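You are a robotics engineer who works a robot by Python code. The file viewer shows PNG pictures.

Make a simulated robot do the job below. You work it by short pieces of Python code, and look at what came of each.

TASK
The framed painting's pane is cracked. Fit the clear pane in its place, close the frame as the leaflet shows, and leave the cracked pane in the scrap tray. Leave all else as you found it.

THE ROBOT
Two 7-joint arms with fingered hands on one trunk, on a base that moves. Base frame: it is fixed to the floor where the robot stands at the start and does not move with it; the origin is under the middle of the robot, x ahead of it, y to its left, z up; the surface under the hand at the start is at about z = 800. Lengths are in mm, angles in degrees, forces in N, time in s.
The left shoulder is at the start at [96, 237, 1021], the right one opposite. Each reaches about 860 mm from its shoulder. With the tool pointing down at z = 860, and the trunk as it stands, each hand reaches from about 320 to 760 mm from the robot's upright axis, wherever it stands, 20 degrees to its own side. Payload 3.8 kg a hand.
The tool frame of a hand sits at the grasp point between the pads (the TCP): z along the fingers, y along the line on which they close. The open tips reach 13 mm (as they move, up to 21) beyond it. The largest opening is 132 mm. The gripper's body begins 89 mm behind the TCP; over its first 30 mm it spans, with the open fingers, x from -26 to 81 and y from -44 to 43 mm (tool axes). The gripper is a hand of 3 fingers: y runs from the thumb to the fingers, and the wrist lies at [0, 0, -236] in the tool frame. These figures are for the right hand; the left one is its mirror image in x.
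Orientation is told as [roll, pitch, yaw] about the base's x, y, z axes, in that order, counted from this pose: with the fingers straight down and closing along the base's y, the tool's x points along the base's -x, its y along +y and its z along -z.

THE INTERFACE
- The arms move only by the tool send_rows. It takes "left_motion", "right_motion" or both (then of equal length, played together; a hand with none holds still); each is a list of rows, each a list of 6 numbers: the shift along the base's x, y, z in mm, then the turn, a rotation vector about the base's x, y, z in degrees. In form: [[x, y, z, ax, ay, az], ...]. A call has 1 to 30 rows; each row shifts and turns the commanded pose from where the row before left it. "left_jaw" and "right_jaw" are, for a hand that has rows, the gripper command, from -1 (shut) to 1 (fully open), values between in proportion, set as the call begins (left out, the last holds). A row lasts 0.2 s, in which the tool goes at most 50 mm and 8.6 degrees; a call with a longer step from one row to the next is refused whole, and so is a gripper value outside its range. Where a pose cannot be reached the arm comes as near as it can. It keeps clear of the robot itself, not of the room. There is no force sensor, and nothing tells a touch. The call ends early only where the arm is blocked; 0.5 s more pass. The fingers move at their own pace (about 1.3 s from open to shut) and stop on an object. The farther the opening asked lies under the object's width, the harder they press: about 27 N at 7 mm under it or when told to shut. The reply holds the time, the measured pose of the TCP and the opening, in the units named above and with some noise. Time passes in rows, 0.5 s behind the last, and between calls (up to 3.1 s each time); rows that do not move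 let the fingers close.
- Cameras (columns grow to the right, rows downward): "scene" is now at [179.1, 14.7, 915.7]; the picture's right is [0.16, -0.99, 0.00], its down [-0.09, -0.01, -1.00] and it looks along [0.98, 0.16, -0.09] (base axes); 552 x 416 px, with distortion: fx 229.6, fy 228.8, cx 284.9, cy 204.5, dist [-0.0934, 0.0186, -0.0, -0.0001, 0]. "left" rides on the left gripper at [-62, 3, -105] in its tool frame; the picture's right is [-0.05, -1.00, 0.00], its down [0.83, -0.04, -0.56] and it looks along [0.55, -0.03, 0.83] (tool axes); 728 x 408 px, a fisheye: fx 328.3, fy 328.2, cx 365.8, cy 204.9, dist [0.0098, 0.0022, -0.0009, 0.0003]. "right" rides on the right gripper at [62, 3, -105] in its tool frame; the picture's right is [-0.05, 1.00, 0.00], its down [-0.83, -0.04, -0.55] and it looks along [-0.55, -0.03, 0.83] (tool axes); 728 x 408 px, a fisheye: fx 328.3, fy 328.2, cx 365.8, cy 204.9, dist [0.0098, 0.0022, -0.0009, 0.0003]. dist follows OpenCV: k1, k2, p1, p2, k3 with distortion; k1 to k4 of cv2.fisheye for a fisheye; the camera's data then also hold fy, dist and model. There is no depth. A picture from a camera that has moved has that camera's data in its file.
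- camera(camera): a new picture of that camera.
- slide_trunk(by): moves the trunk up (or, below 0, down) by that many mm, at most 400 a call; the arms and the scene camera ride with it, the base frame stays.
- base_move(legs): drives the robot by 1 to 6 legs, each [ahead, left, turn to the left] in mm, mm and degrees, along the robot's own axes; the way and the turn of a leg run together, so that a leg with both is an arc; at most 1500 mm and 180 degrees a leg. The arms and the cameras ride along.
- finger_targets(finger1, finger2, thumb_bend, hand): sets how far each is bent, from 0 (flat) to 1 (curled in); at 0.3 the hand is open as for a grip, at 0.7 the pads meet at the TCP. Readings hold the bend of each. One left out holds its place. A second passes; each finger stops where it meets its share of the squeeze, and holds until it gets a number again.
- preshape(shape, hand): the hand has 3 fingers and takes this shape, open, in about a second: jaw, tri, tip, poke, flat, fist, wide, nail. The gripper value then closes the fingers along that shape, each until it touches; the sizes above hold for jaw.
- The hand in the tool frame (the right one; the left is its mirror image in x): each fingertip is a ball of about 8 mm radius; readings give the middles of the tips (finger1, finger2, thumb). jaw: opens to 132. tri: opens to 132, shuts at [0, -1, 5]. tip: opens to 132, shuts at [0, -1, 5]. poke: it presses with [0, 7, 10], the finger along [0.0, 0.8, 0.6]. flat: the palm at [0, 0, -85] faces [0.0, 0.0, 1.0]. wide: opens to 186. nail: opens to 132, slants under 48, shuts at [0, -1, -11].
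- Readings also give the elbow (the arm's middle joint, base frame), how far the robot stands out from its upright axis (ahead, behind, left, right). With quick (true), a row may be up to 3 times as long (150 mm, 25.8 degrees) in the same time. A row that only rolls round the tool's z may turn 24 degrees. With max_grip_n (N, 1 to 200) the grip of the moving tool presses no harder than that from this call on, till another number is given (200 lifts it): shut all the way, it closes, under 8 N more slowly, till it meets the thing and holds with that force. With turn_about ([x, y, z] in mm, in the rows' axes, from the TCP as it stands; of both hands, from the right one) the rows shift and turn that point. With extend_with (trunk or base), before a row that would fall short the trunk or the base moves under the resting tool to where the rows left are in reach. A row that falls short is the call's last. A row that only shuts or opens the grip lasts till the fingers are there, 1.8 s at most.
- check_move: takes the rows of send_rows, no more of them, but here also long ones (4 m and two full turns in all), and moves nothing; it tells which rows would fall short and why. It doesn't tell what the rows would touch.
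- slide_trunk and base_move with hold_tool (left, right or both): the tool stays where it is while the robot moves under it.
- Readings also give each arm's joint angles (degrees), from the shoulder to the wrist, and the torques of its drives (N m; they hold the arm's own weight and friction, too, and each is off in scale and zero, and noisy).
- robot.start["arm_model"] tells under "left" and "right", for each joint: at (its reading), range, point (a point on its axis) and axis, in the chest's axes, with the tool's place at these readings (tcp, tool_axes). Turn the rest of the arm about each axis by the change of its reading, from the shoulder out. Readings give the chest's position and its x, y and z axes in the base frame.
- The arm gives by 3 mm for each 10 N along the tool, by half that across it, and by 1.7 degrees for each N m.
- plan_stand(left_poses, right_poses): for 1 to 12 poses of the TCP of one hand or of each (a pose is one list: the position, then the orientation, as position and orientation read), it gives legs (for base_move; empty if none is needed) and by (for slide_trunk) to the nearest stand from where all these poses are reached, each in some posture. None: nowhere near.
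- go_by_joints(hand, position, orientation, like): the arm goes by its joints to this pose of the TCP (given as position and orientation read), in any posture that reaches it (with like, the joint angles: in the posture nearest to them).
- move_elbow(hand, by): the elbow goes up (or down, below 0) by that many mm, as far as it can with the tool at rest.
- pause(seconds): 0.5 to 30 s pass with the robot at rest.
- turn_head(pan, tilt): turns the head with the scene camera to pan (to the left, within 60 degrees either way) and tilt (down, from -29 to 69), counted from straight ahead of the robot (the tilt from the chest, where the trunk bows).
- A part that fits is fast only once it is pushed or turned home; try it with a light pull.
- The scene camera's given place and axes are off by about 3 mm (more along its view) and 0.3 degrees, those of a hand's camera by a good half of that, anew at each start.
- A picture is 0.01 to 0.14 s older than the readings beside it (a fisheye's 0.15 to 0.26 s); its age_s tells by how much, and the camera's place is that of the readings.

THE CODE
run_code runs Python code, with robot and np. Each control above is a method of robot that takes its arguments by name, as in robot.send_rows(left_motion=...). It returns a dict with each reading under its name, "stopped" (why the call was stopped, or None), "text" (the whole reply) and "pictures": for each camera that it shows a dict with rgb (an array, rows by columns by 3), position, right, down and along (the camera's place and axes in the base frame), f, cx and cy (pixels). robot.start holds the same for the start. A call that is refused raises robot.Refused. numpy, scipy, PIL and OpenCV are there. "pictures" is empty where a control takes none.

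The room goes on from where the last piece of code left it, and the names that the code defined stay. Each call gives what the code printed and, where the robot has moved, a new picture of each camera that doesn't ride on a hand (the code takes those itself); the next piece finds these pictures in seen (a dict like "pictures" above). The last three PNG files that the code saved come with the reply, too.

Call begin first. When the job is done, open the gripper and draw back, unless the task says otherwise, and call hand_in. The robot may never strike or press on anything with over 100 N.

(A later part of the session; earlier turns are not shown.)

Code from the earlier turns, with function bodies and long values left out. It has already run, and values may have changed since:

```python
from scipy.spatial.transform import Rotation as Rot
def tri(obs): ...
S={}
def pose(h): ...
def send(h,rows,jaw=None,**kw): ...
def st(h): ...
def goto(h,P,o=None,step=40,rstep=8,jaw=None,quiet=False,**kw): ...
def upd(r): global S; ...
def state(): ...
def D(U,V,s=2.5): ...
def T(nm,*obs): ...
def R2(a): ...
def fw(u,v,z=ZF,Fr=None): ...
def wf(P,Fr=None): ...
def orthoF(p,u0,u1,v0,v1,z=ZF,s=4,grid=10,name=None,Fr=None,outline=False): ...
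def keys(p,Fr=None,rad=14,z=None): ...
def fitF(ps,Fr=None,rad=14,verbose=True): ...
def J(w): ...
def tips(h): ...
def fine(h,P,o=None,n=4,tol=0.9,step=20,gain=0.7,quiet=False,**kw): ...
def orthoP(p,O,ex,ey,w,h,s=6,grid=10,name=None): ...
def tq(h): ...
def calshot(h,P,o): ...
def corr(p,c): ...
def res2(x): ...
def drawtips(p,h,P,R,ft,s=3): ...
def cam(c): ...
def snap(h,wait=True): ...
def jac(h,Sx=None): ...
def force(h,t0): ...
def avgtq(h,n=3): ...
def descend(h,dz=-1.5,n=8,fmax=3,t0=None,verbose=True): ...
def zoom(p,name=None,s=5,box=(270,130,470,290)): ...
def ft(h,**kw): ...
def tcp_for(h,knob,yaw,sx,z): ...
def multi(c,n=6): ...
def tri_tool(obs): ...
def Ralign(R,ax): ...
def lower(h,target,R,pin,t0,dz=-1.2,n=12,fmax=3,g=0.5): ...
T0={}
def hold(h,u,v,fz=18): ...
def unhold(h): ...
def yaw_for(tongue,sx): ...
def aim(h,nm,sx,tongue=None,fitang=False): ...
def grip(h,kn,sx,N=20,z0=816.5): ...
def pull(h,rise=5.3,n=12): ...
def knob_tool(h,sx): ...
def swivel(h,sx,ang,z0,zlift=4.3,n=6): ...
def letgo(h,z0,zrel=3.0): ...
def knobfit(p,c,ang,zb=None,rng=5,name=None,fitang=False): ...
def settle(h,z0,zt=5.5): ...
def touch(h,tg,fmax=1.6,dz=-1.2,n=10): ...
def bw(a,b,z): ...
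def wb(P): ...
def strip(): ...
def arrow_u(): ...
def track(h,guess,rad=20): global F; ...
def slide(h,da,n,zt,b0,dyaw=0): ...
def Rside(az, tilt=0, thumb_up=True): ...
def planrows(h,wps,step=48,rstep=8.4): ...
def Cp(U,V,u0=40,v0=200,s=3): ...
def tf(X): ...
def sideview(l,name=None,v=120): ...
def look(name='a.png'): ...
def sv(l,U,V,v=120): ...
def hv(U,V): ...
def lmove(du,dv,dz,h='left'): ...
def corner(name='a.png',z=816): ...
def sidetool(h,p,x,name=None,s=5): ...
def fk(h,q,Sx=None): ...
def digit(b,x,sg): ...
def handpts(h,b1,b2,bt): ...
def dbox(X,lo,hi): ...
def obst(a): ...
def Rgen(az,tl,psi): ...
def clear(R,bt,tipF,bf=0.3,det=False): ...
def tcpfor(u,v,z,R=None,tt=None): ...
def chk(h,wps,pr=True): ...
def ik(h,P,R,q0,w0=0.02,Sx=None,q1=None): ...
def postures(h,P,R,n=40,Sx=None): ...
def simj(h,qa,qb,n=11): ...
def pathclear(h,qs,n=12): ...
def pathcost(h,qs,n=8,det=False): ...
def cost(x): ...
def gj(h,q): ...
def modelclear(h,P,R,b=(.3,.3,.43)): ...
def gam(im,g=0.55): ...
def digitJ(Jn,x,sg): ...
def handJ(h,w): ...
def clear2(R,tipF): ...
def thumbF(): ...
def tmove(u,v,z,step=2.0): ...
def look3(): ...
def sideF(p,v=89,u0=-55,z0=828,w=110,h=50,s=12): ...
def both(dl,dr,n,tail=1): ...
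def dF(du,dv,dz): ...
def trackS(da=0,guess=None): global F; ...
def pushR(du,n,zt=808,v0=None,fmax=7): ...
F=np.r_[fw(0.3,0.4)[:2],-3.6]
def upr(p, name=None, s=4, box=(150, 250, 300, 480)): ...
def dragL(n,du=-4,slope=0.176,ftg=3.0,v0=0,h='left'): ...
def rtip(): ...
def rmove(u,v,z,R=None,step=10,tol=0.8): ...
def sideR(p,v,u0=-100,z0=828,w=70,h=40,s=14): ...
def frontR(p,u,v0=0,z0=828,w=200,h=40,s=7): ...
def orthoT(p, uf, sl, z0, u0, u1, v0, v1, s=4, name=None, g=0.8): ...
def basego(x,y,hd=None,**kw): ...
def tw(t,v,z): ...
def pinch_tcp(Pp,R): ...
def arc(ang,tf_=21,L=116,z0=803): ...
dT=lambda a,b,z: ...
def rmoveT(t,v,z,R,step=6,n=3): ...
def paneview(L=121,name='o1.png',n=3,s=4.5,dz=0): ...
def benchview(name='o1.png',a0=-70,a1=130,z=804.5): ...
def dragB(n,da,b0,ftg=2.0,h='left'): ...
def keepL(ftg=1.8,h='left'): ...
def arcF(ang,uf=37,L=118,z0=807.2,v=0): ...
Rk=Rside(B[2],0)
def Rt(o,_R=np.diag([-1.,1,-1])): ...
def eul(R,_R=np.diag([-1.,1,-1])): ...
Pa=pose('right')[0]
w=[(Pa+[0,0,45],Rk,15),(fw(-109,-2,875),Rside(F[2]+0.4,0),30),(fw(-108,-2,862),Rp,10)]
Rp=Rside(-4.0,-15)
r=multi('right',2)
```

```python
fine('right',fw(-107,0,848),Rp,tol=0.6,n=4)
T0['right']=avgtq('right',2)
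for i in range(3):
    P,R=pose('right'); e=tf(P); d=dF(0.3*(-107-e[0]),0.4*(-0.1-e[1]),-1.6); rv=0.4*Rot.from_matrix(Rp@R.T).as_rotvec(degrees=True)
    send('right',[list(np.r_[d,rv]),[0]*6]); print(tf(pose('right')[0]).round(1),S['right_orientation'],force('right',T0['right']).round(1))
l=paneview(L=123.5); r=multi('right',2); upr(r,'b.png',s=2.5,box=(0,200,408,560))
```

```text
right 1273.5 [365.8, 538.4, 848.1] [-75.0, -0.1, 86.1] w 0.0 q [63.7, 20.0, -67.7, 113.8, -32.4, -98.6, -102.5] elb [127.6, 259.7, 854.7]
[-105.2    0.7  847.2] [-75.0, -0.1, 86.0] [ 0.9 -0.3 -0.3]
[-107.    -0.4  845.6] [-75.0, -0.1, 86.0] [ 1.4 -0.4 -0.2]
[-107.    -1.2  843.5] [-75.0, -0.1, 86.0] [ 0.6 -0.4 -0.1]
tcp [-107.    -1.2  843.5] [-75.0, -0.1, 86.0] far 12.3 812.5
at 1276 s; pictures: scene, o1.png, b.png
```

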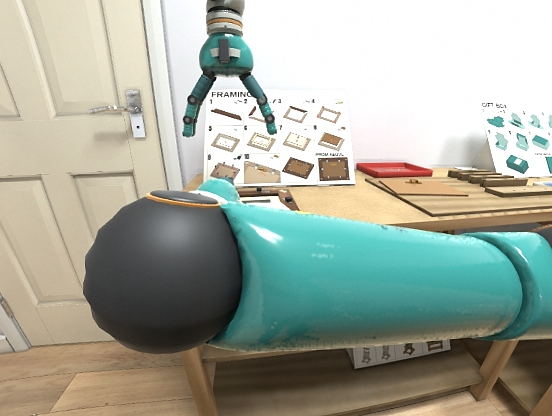

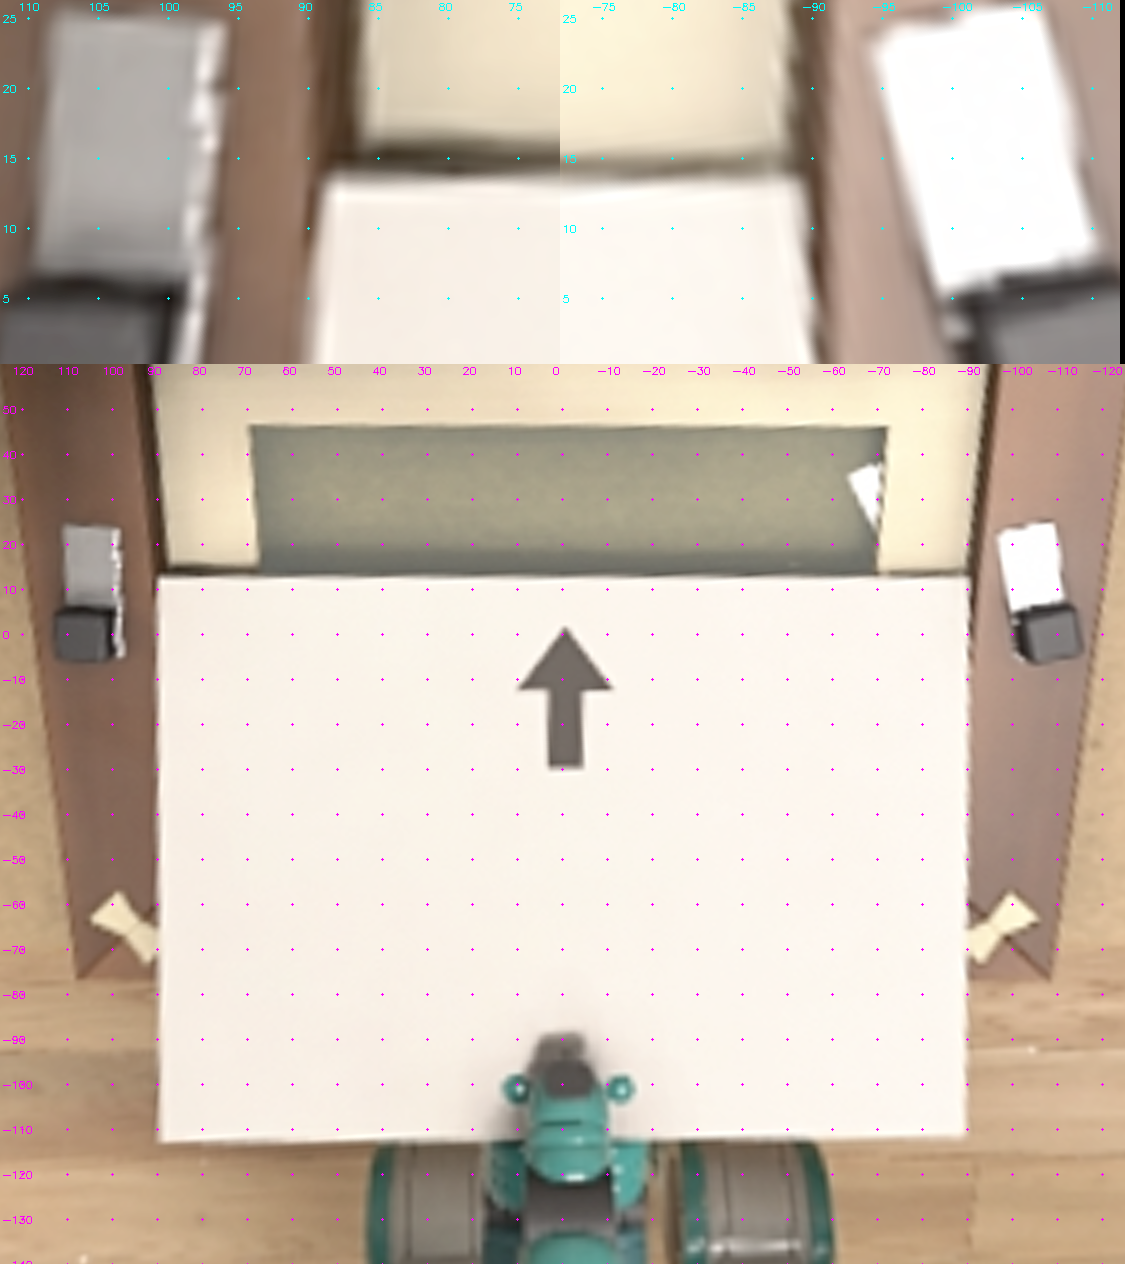

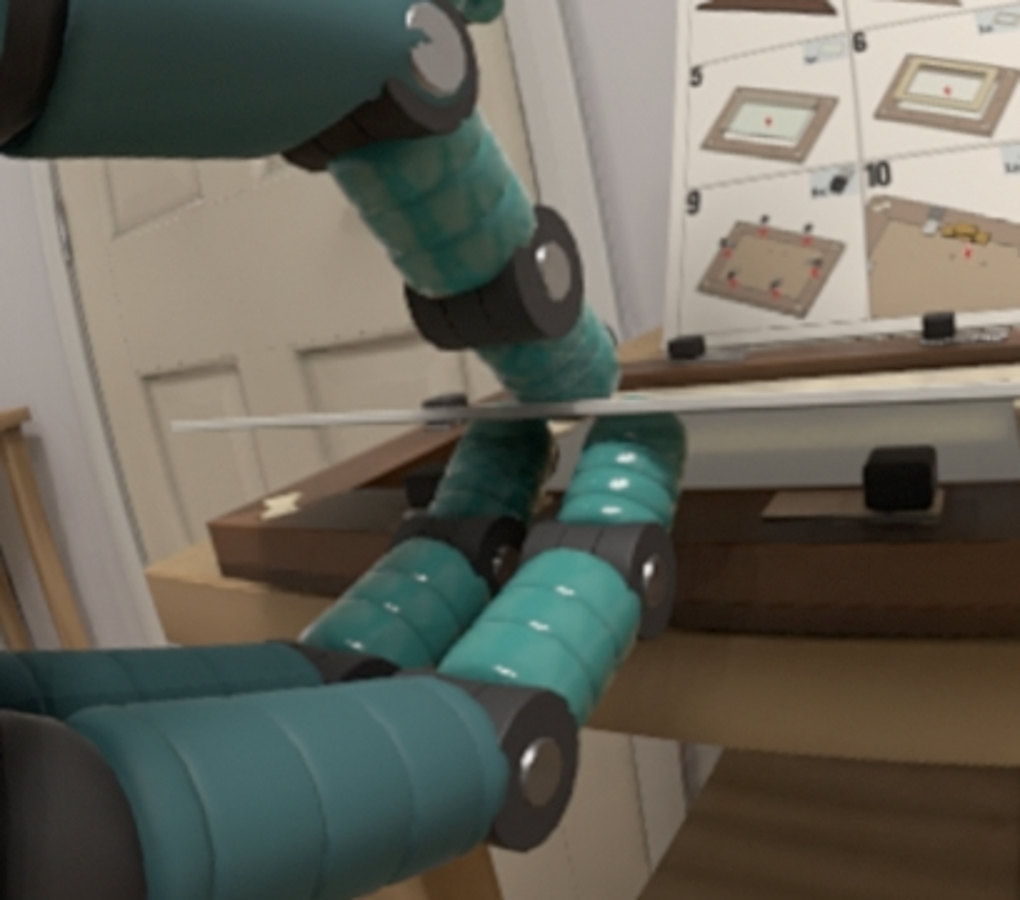

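```python
Rq=Rside(-4.0,-12.5)
goto('right',fw(-108,-0.7,837),Rq,step=2,rstep=0.8); print(force('right',T0['right']).round(1))
send('right',[[0]*6]*4,jaw=J(8)); send('right',[[0]*6]*3,jaw=J(14)); state()
print(np.round([tf(t) for t in tips('right')],1))
r=multi('right',2); upr(r,'a.png',s=2.5,box=(0,200,408,560))
send('right',[list(np.r_[dF(-5,0,-0.5),0,0,0])]*6+[[0]*6]); state()
print(np.round([tf(t) for t in tips('right')],1))
l=multi('left',3); orthoT(l,13,0.193,811.6,-140,60,-125,125,s=4.5,name='o1.png')
r=multi('right',2); upr(r,'b.png',s=2.5,box=(0,200,408,560))
```

```text
right 1277.3 [366.1, 540.3, 836.6] [-77.5, 0.3, 85.9] w 0.0 q [62.9, 20.0, -70.1, 111.4, -36.1, -97.2, -100.0] elb [120.0, 260.7, 852.4]
[ 0.6 -0.  -0.1]
[[-106.1  -12.   821.6]
 [-105.3   12.5  821.3]
 [ -99.2    0.3  850.9]]
[[-137.6  -11.2  818.8]
 [-136.7   13.3  818.5]
 [-130.7    1.   848.1]]
at 1283 s; pictures: scene, a.png, o1.png, b.png
```

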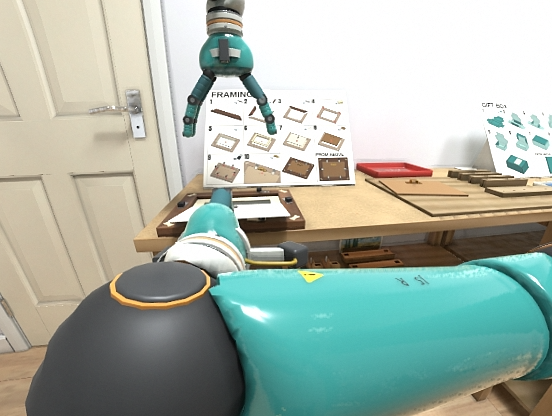

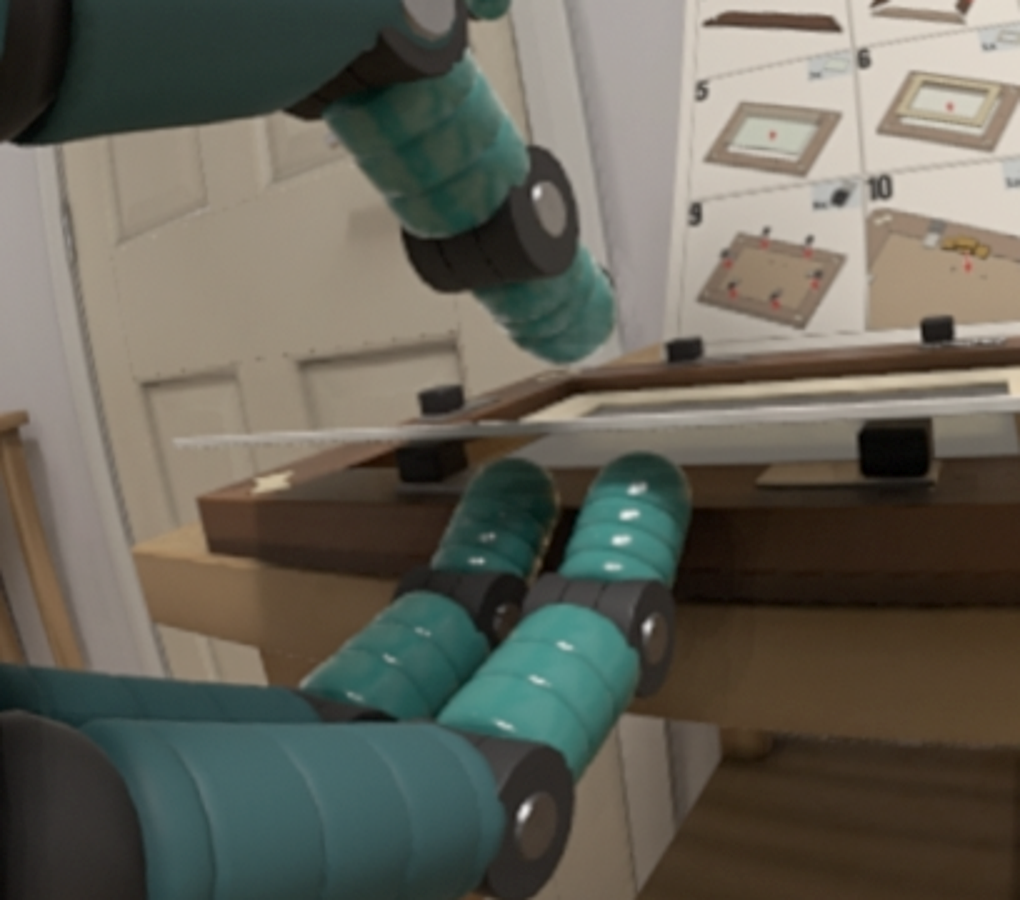

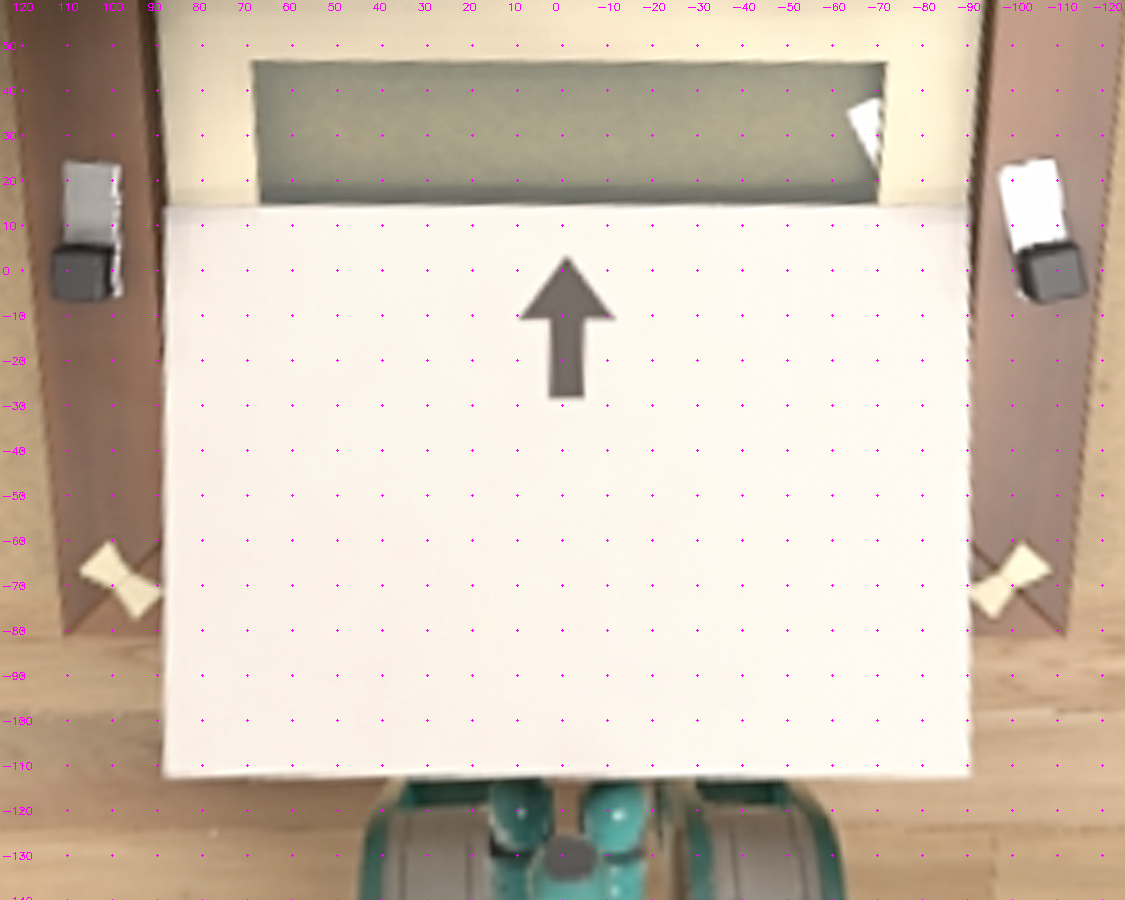

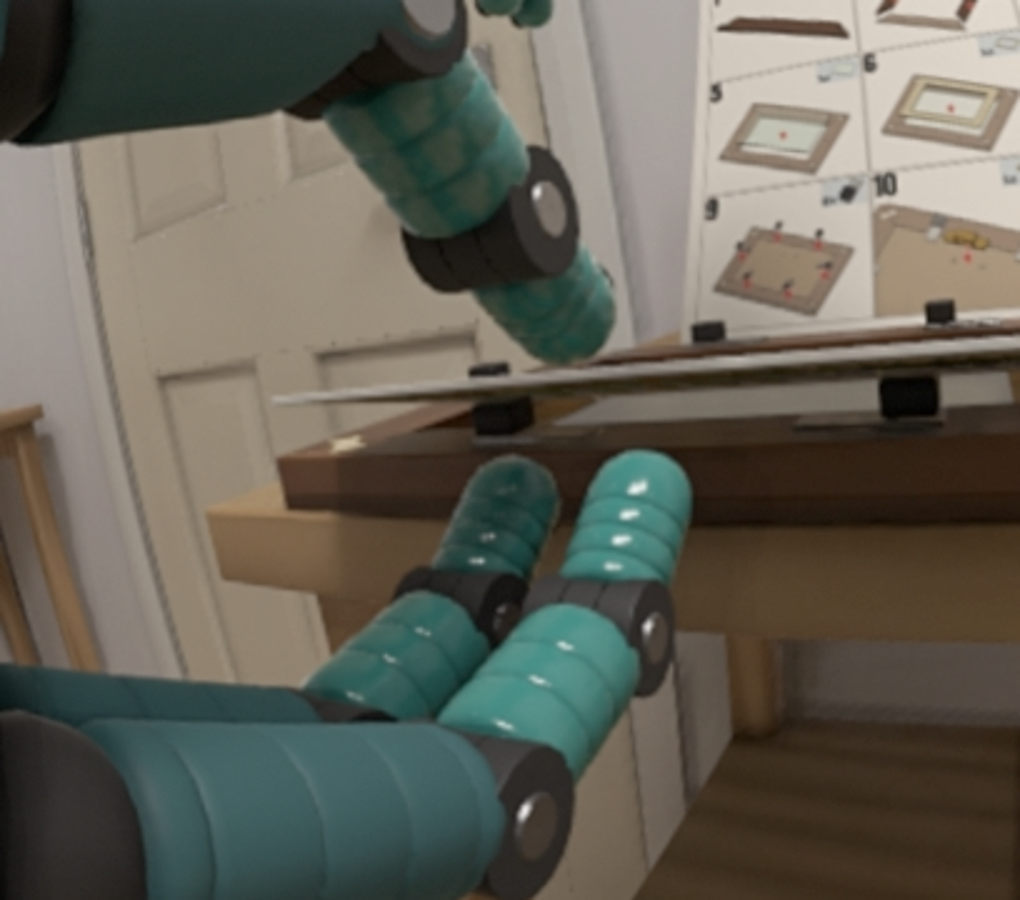

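```python
Ru=Rside(F[2],-52)
tt=np.array(S['right_fingertips'])[:2].mean(0)
P,R=pose('right')
w=[(P+dF(-10,0,8),R,10),(fw(-145,-0.7,836)-Ru@tt,Ru,12)]
chk('right',[x[:2] for x in w]+[(fw(-68,-0.7,829)-Ru@tt,Ru)])
send('right',planrows('right',w,rstep=6))
rmove(-126,-0.7,835,Ru); st('right'); print(np.round([tf(t) for t in tips('right')],1))
state(); r=multi('right',2); upr(r,'b.png',s=2.5,box=(0,200,408,560))
```

```text
3 every row is in reach
rtip [-126.3    0.1  835.2] [-37.7, 0.1, 85.8]
right 1287.2 [355.7, 540.7, 847.7] [-37.7, 0.1, 85.8] w 14.8 q [57.1, -3.6, -30.8, 111.5, -15.3, -113.0, -140.5] elb [86.4, 374.1, 832.2]
[[-126.6  -12.1  835.5]
 [-125.9   12.4  834.9]
 [-102.4   -0.1  853.6]]
at 1288 s; pictures: scene, b.png
```

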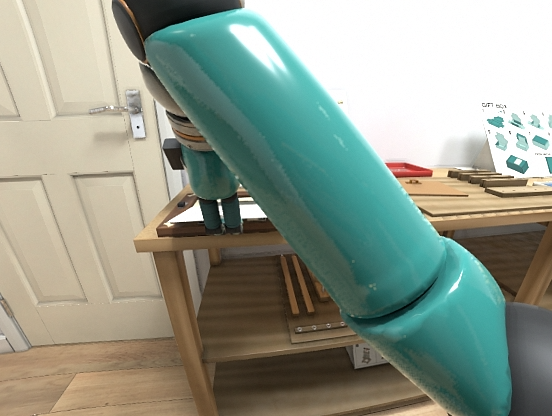

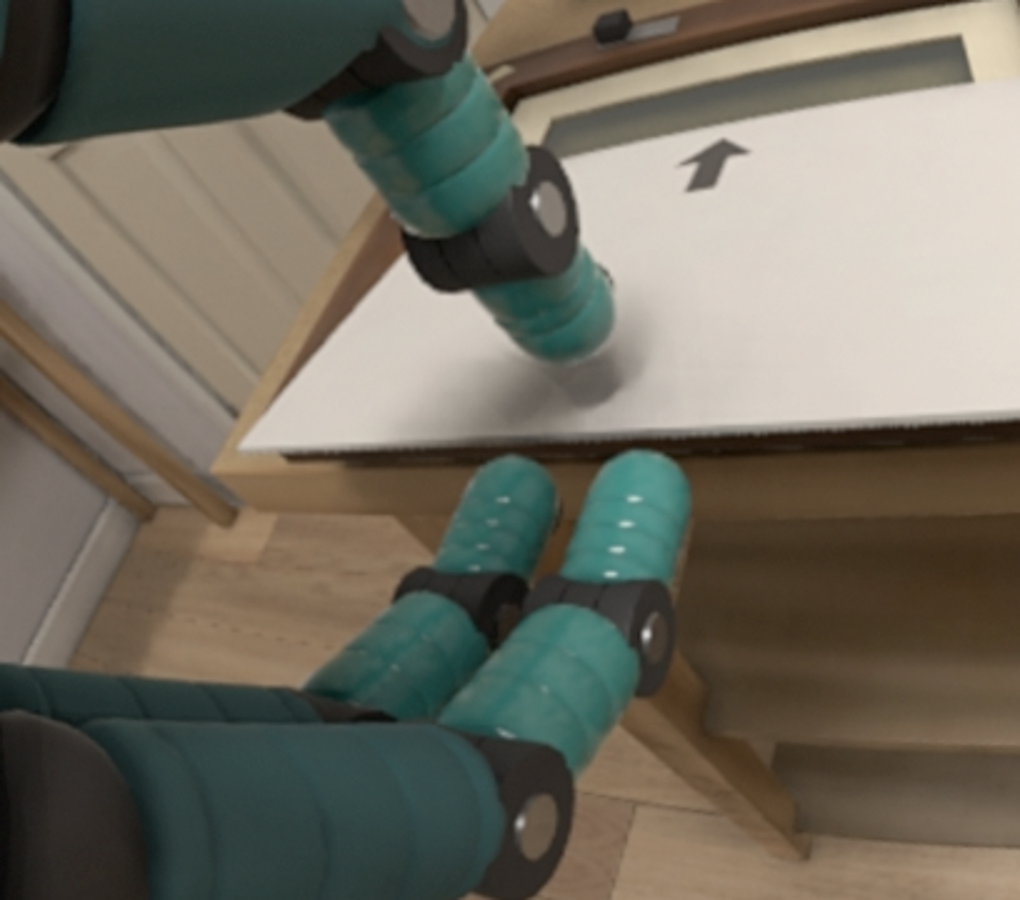

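```python
def zedge(ut):
    uf=ut+8+126.5; s=(826-809.4)/(74+uf); return max(809.4+s*126.5+1.1+0.8,828.5)
def pushP(ustop,du=3,fm=3.5,zf=zedge):
    for i in range(25):
        t=rtip()
        if t[0]>ustop: break
        R=pose('right')[1]; rv=0.3*Rot.from_matrix(Ru@R.T).as_rotvec(degrees=True)
        d=dF(du,0.3*(-0.7-t[1]),0.5*(zf(t[0]+du)-t[2])+(zf(t[0]+du)-zf(t[0]))*0.5)
        send('right',[list(np.r_[d/2,rv/2])]*2+[[0]*6]); f=force('right',T0['right'])
        print(rtip().round(1),f.round(1))
        if np.linalg.norm(f)>fm: print('force'); break
send('right',[list(np.r_[dF(1,0,0),0,0,0]),[0]*6]); T0['right']=avgtq('right',2)
pushP(-97)
state(); l=multi('left',3); orthoT(l,38,0.148,811.6,-120,80,-125,125,s=4.5,name='o1.png')
r=multi('right',2); upr(r,'b.png',s=2.5,box=(0,200,408,560))
```

```text
[-121.9    0.9  835. ] [-0.8 -0.1  0.3]
[-119.4   -0.2  833.8] [-0.8 -0.1  0. ]
[-115.5   -0.5  834.6] [ 1.1 -0.1 -0.8]
[-113.4   -0.1  832.4] [-1.  0. -0.]
[-111.4   -1.1  833.6] [-0.7  0.  -0.5]
[-105.9   -1.5  832. ] [-0.8 -0.2  0.1]
[-104.5   -1.1  830.5] [-1.3 -0.1 -0.3]
[-101.     0.5  831.3] [-1.1  0.1 -0.3]
[-98.4  -0.4 830.1] [-0.3  0.  -0.2]
[-96.5  -1.6 829.7] [-0.7  0.1 -0.7]
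at 1297 s; pictures: scene, o1.png, b.png
```

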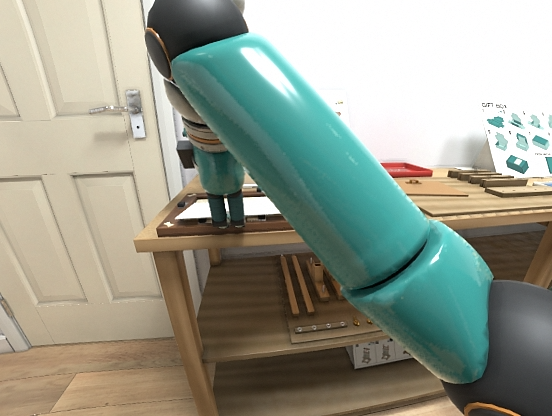

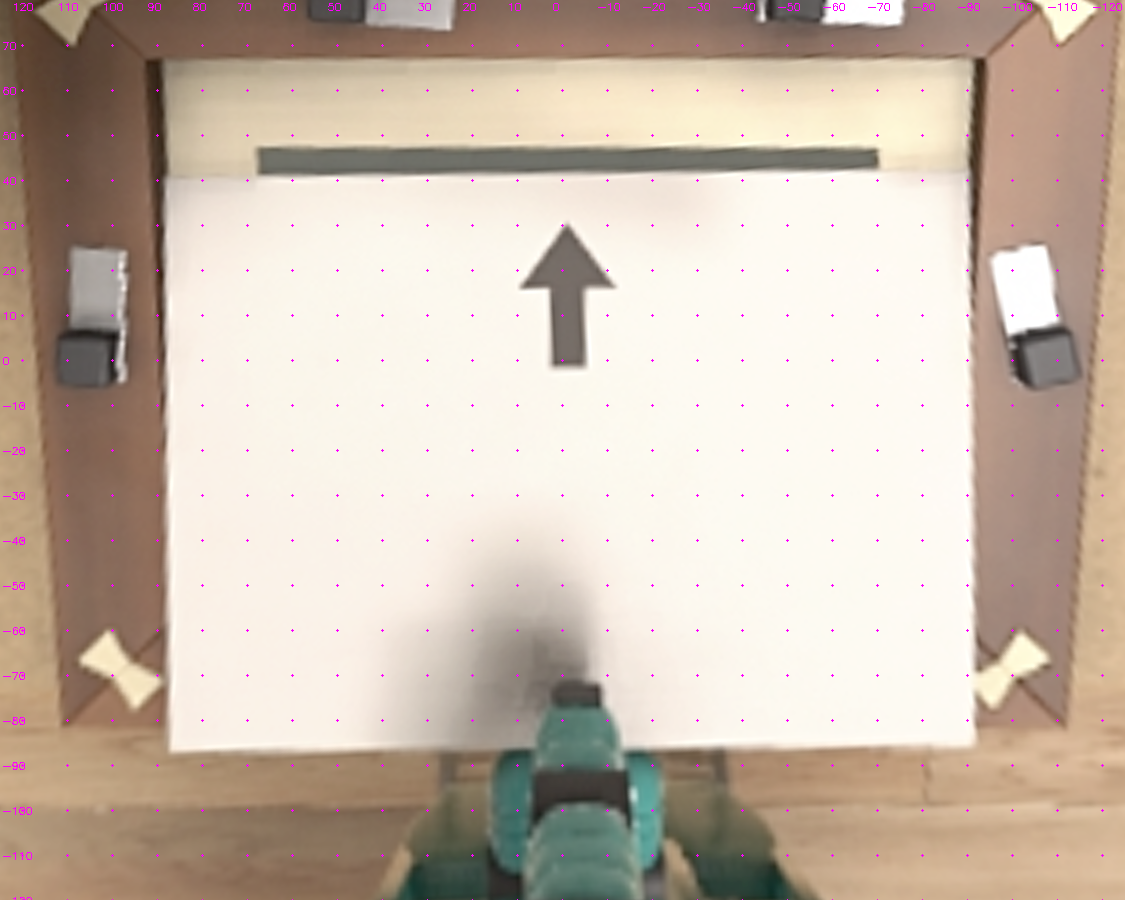

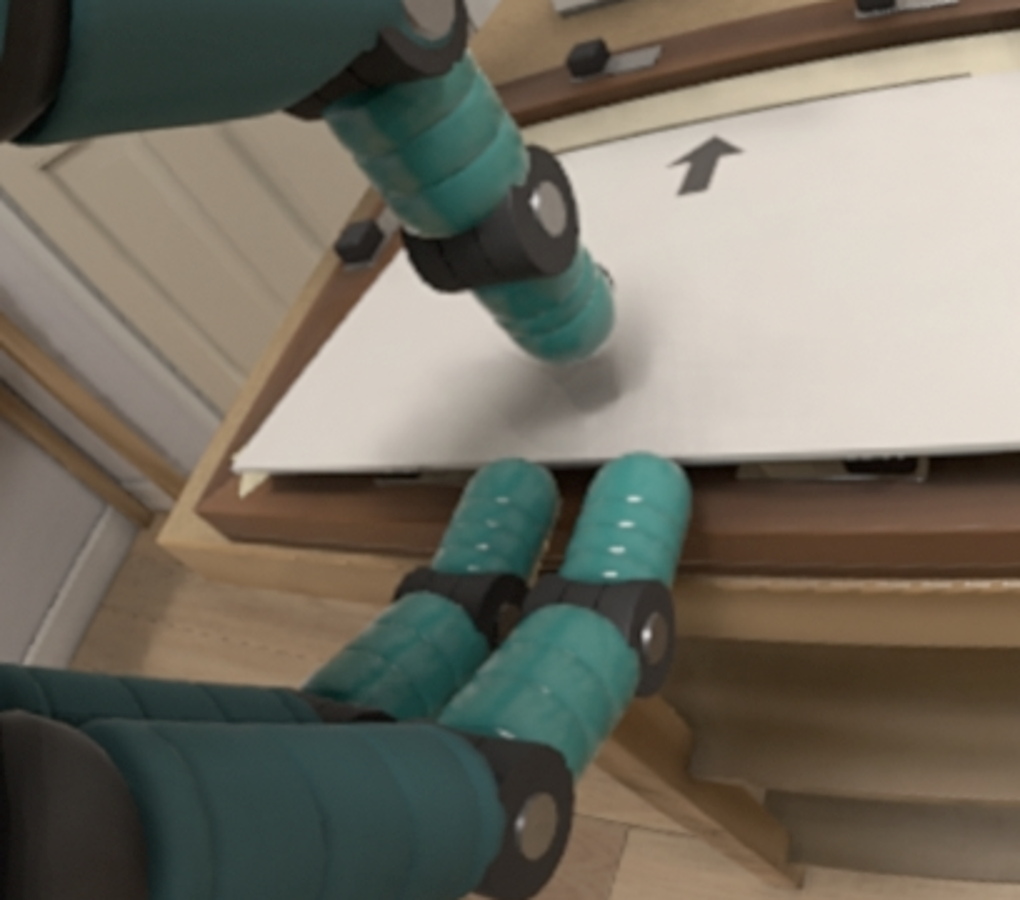

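```python
pushP(-80,du=3)
pushP(-73.0,du=2,fm=2.8)
state(); l=multi('left',3); orthoT(l,63,0.13,811.6,-110,85,-125,125,s=4.5,name='o1.png')
r=multi('right',2); upr(r,'b.png',s=2.5,box=(0,200,408,560))
```

```text
[-93.3  -1.3 830.3] [-1.1 -0.   0.3]
[-89.7  -1.6 828.1] [-0.8  0.2 -0.9]
[-87.9   0.6 828.4] [-0.4  0.3 -1.3]
[-84.5   0.8 829. ] [-0.   0.4 -1.2]
[-79.  -1. 828.] [-0.   0.  -1.8]
[-78.    0.3 828.8] [-0.4  0.2 -1.5]
[-76.2  -0.4 828.4] [-0.1  0.1 -1.8]
[-74.3  -1.7 827.2] [-0.5  0.2 -1.4]
[-71.7   0.  829.4] [-0.2  0.2 -1.6]
at 1305 s; pictures: scene, o1.png, b.png
```

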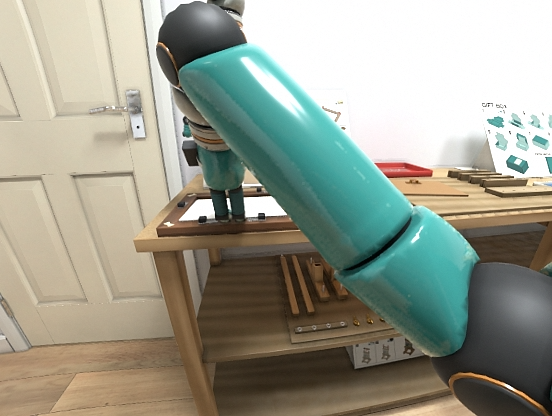

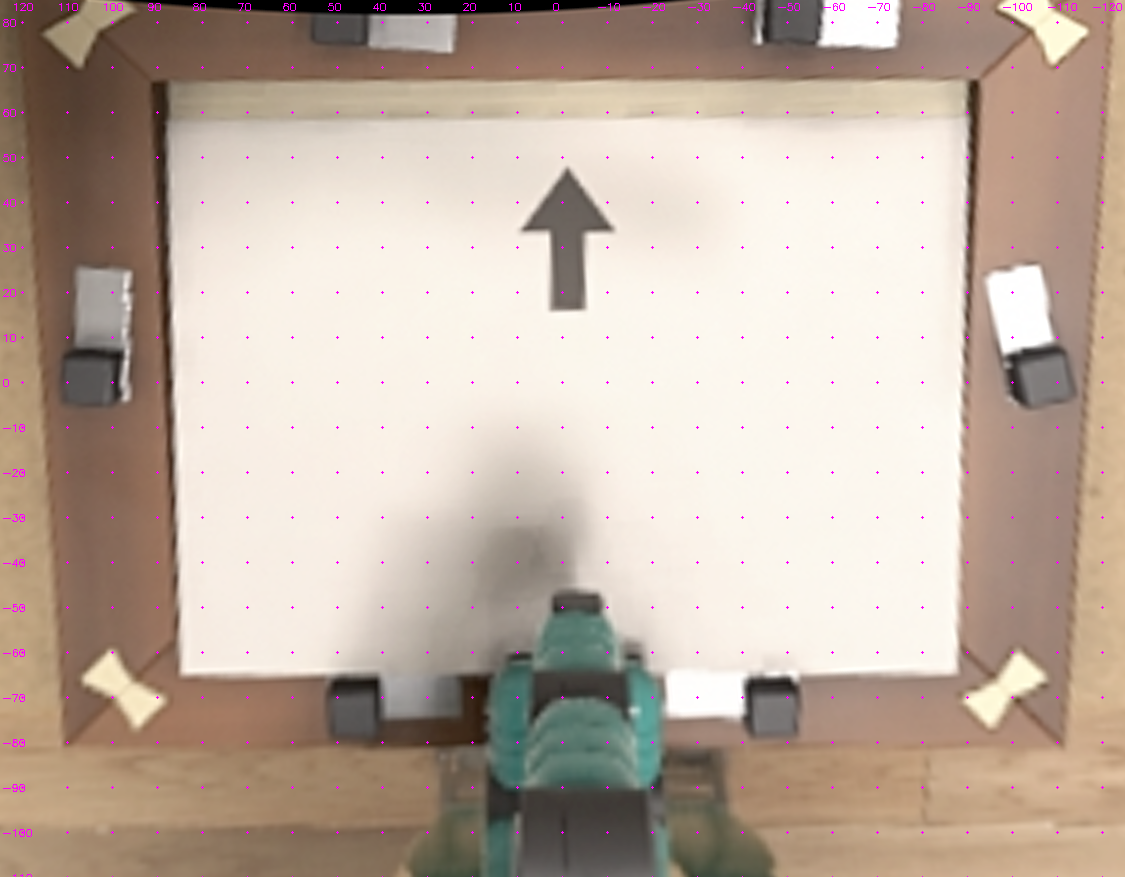

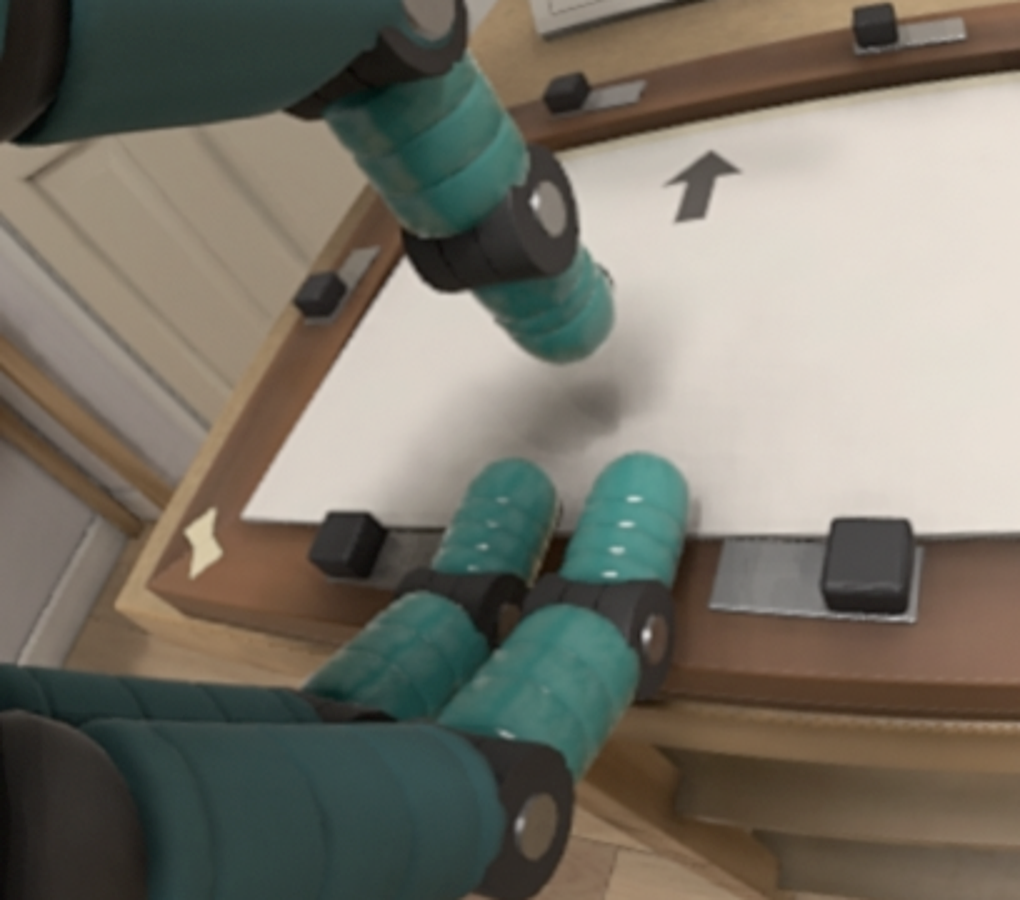

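```python
print([ (j['range']) for j in robot.start['arm_model']['right']['joints']] if 'joints' in robot.start['arm_model']['right'] else robot.start['arm_model']['right'])
tt=np.array(S['right_fingertips'])[:2].mean(0)
P,R=pose('right')
for tl in (-60,-65,-70):
    Rv=Rside(F[2],tl); chk('right',[(fw(-86,-0.7,833)-R@tt,R),(fw(-86,-0.7,833)-Rv@tt,Rv),(fw(-70,-0.7,825)-Rv@tt,Rv)])
st('right')
```

```text
{'at': [135.96, 46.68, -49.64, 104.86, 119.88, -115.17, 10.02], 'range': [[-66.0, 170.0], [-23.0, 147.0], [-147.0, 147.0], [2.0, 144.0], [-164.0, 164.0], [-115.0, 115.0], [-172.0, 172.0]], 'point': [[20.0, -173.9, 0.0], [34.2, -232.6, 33.5], [92.7, -260.2, 105.4], [223.2, -299.5, 287.6], [205.4, -216.4, 339.7], [133.9, -36.0, 397.3], [162.2, -36.0, 350.1]], 'axis': [[0.0, -0.9553, 0.2955], [0.7188, -0.2054, -0.6642], [0.6051, -0.2854, 0.7432], [-0.7694, -0.4496, 0.4538], [-0.353, 0.8913, 0.2846], [0.8449, 0.1731, 0.5061], [0.5138, 0.0003, -0.8579]], 'slides': [False, False, False, False, False, False, False], 'tcp': [255.3, -35.9, 194.5], 'tool_axes': [[-0.8579, 0.0009, -0.5138], [0.0006, 1.0, 0.0007], [0.5138, 0.0003, -0.8579]]}
3 every row is in reach
3 every row is in reach
3 every row is in reach
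right 1304.5 [410.1, 536.9, 842.0] [-38.1, 0.2, 86.3] w 14.9 q [61.4, -2.3, -25.7, 102.0, -11.9, -105.6, -142.0] elb [105.3, 367.8, 846.0]
at 1305 s; pictures: scene
```

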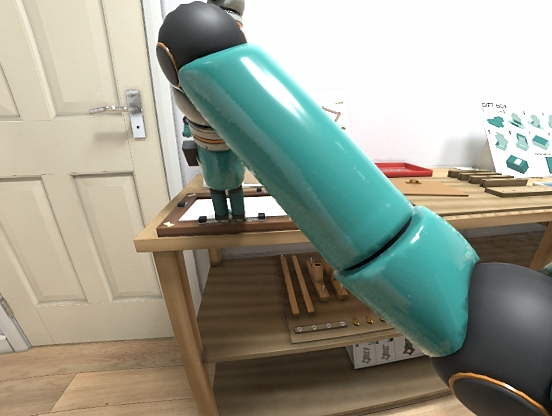

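```python
Rv=Rside(F[2],-66)
w=[(fw(-86,-0.7,834)-R@tt,R,6),(fw(-86,-0.7,833)-Rv@tt,Rv,8)]
send('right',planrows('right',w,rstep=4)); rmove(-85,-0.7,829.5,Rv); st('right')
touch('right',fw(-85,-0.7,829)-Rv@tt,fmax=1.2,dz=-0.9,n=9)
print(np.round([tf(t) for t in tips('right')],1))
state(); l=multi('left',3); orthoF(l,-110,-30,-70,70,z=818,s=7,name='o1.png')
r=multi('right',2); upr(r,'b.png',s=2.5,box=(0,200,408,560))
```

```text
rtip [-85.3  -1.8 828.6] [-24.2, -0.1, 86.0]
right 1308.8 [399.1, 535.8, 838.7] [-24.2, -0.1, 86.0] w 14.9 q [65.8, -10.5, -13.1, 95.2, -12.4, -114.5, -150.9] elb [110.4, 414.5, 864.3]
touch [399.4, 536.3, 836.7] [-0.6  -0.51  1.72] err [-0.12 -0.66]
[[-85.3 -13.5 827. ]
 [-84.8  11.  826.3]
 [-57.5  -1.4 838.9]]
at 1312 s; pictures: scene, o1.png, b.png
```

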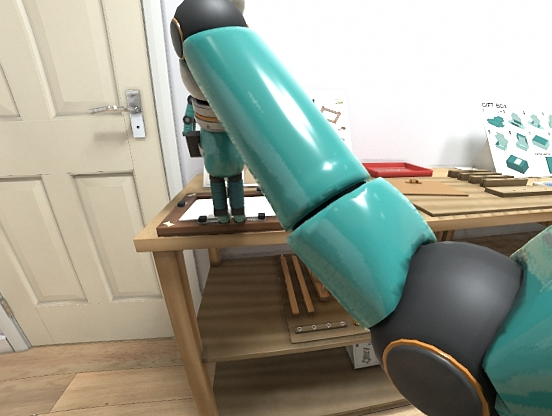

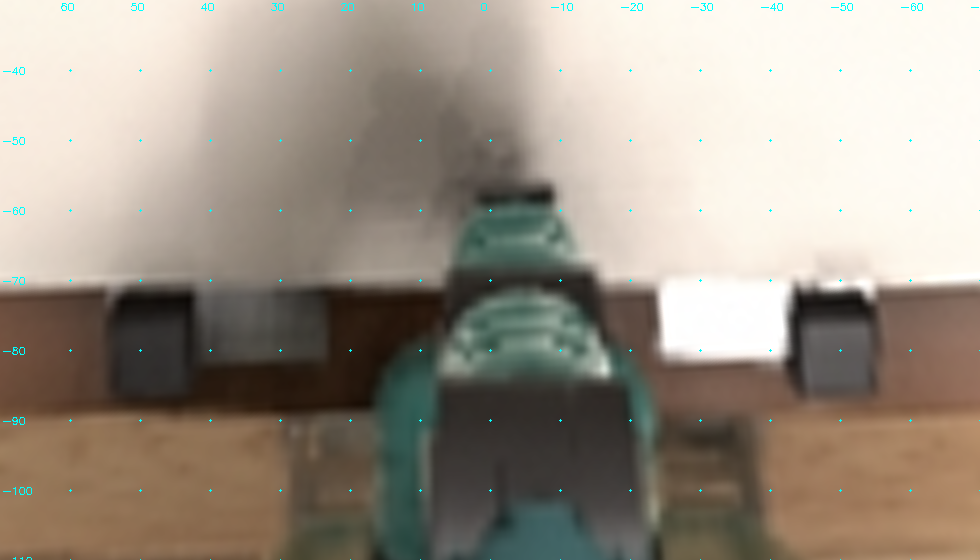

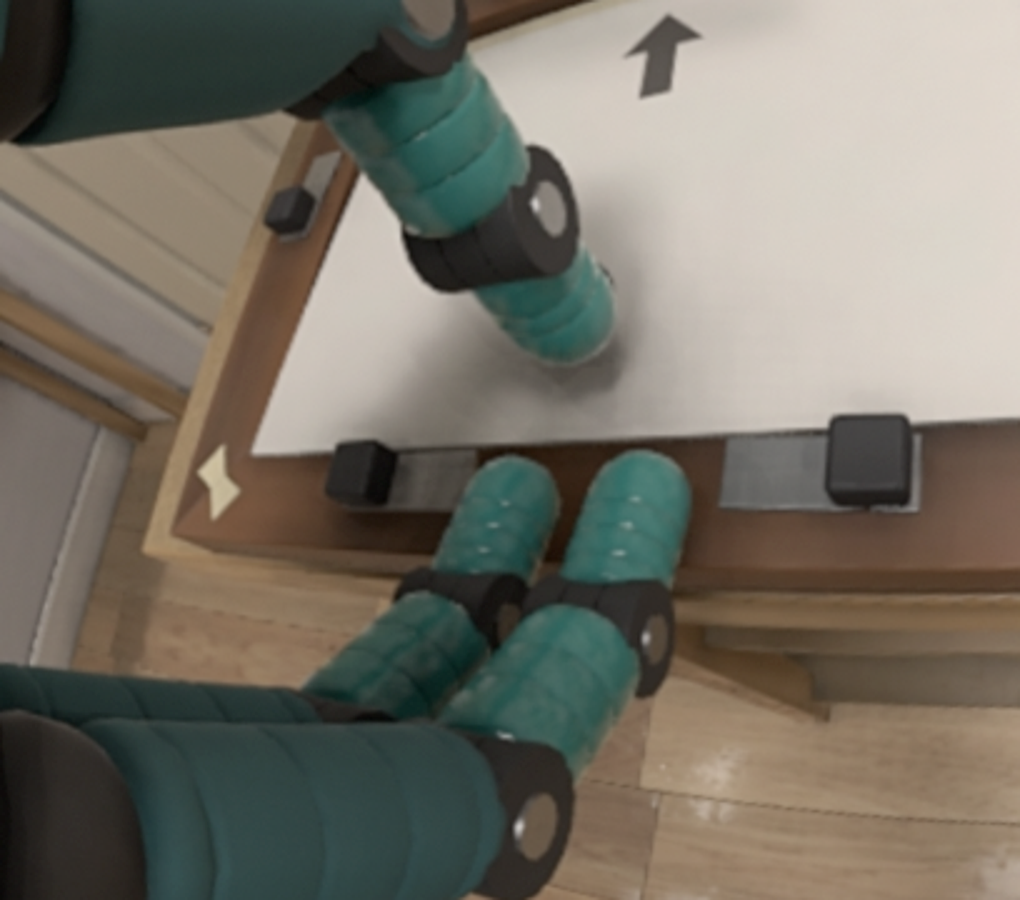

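```python
def pushQ(ustop,du=2.0,ftg=0.9,fm=4):
    for i in range(25):
        t=rtip()
        if t[0]>ustop: break
        f=force('right',T0['right'])
        R=pose('right')[1]; rv=0.3*Rot.from_matrix(Rv@R.T).as_rotvec(degrees=True)
        d=dF(du,0.3*(0-t[1]),np.clip(0.3*(f[2]-ftg),-0.6,0.6))
        send('right',[list(np.r_[d/2,rv/2])]*2+[[0]*6]); f=force('right',T0['right'])
        print(rtip().round(1),f.round(1))
        if np.linalg.norm(f)>fm: print('force'); break
pushQ(-73)
state(); l=multi('left',3); orthoF(l,-110,85,-125,125,z=812,s=4.5,name='o1.png')
r=multi('right',2); upr(r,'b.png',s=2.5,box=(0,200,408,560))
```

```text
[-82.6  -0.4 826. ] [ 0.1 -0.5 -0.1]
[-80.9  -1.3 825.2] [-0.4  0.1  0.3]
[-78.6  -0.1 825.6] [ 0.2  0.1 -0. ]
[-78.4  -0.3 826. ] [-0.1  0.1 -0.6]
[-74.3  -0.2 824.2] [-0.4  0.2  0.7]
[-73.9  -0.8 825.2] [ 0.   0.2 -0.6]
[-70.7   0.8 824.6] [-0.1  0.2 -0.5]
at 1317 s; pictures: scene, o1.png, b.png
```

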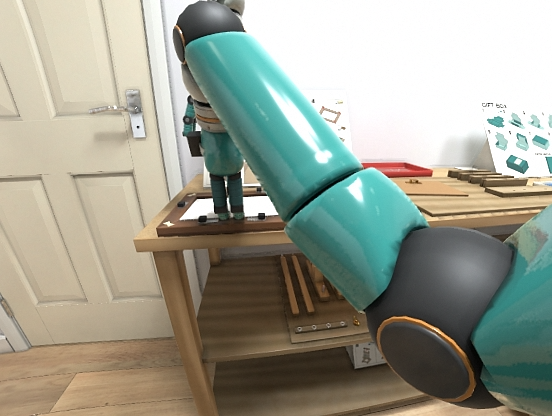

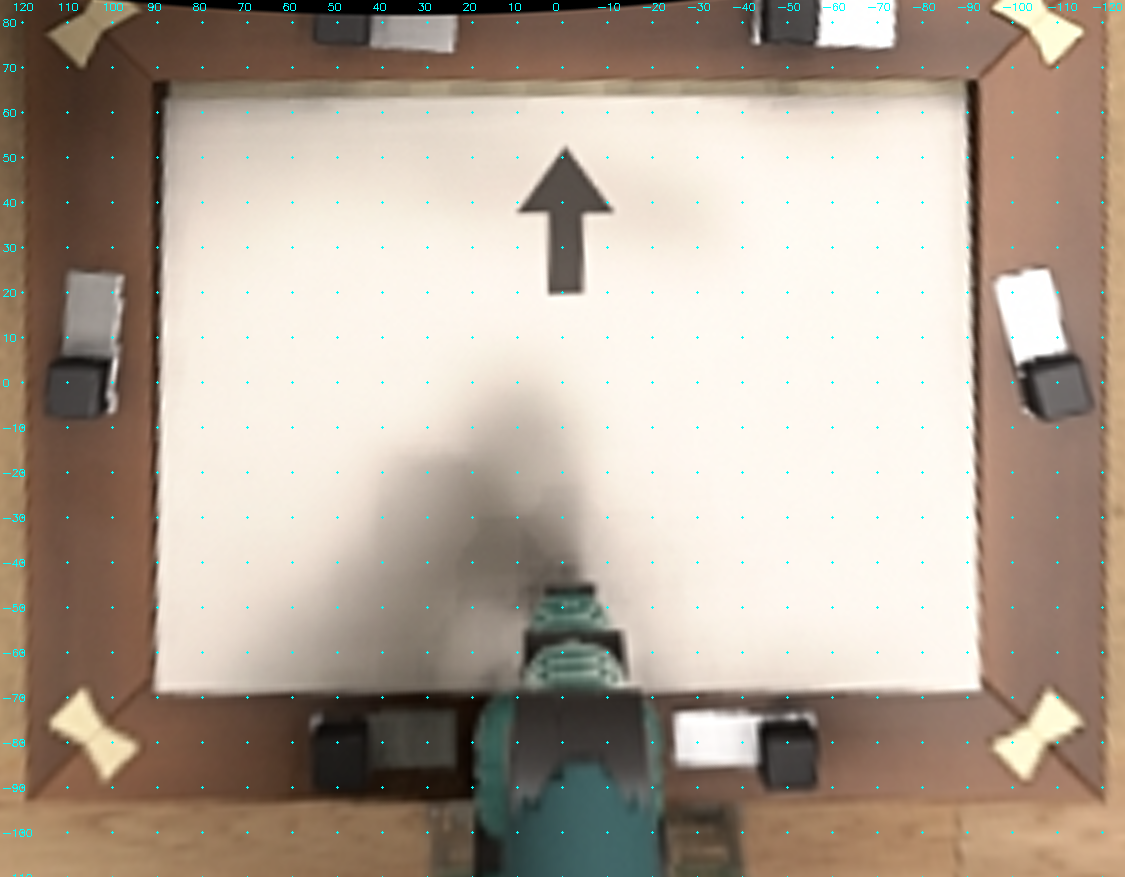

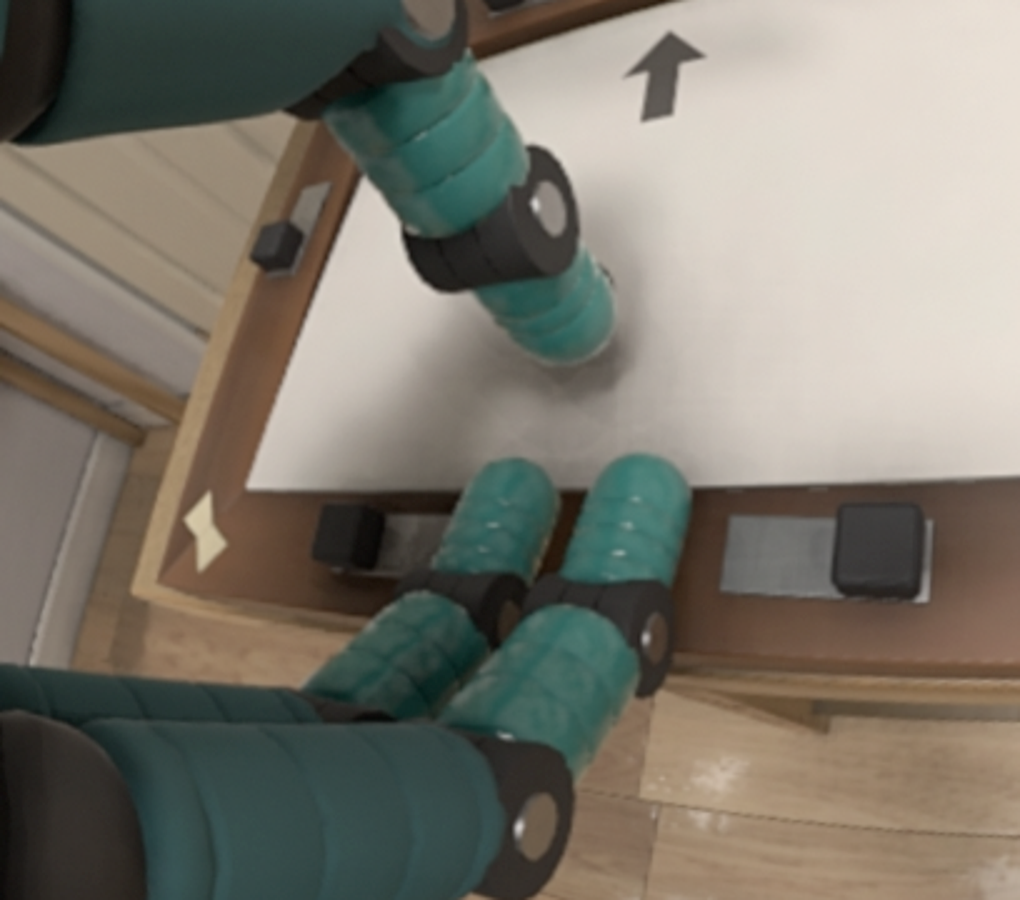

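```python
for i in range(2):
    d=dF(1.3,0,0); send('right',[list(np.r_[d/2,0,0,0])]*2+[[0]*6]); f=force('right',T0['right']); print(rtip().round(1),f.round(1))
    if np.linalg.norm(f)>3: break
state(); l=multi('left',3); orthoF(l,-110,85,-125,125,z=812,s=4.5,name='o1.png')
r=multi('right',2); upr(r,'b.png',s=2.5,box=(0,200,408,560))
```

```text
[-70.7  -0.4 825.2] [-0.   0.3 -0.5]
[-69.7   1.3 824.2] [ 0.3 -0.4  0.2]
at 1319 s; pictures: scene, o1.png, b.png
```

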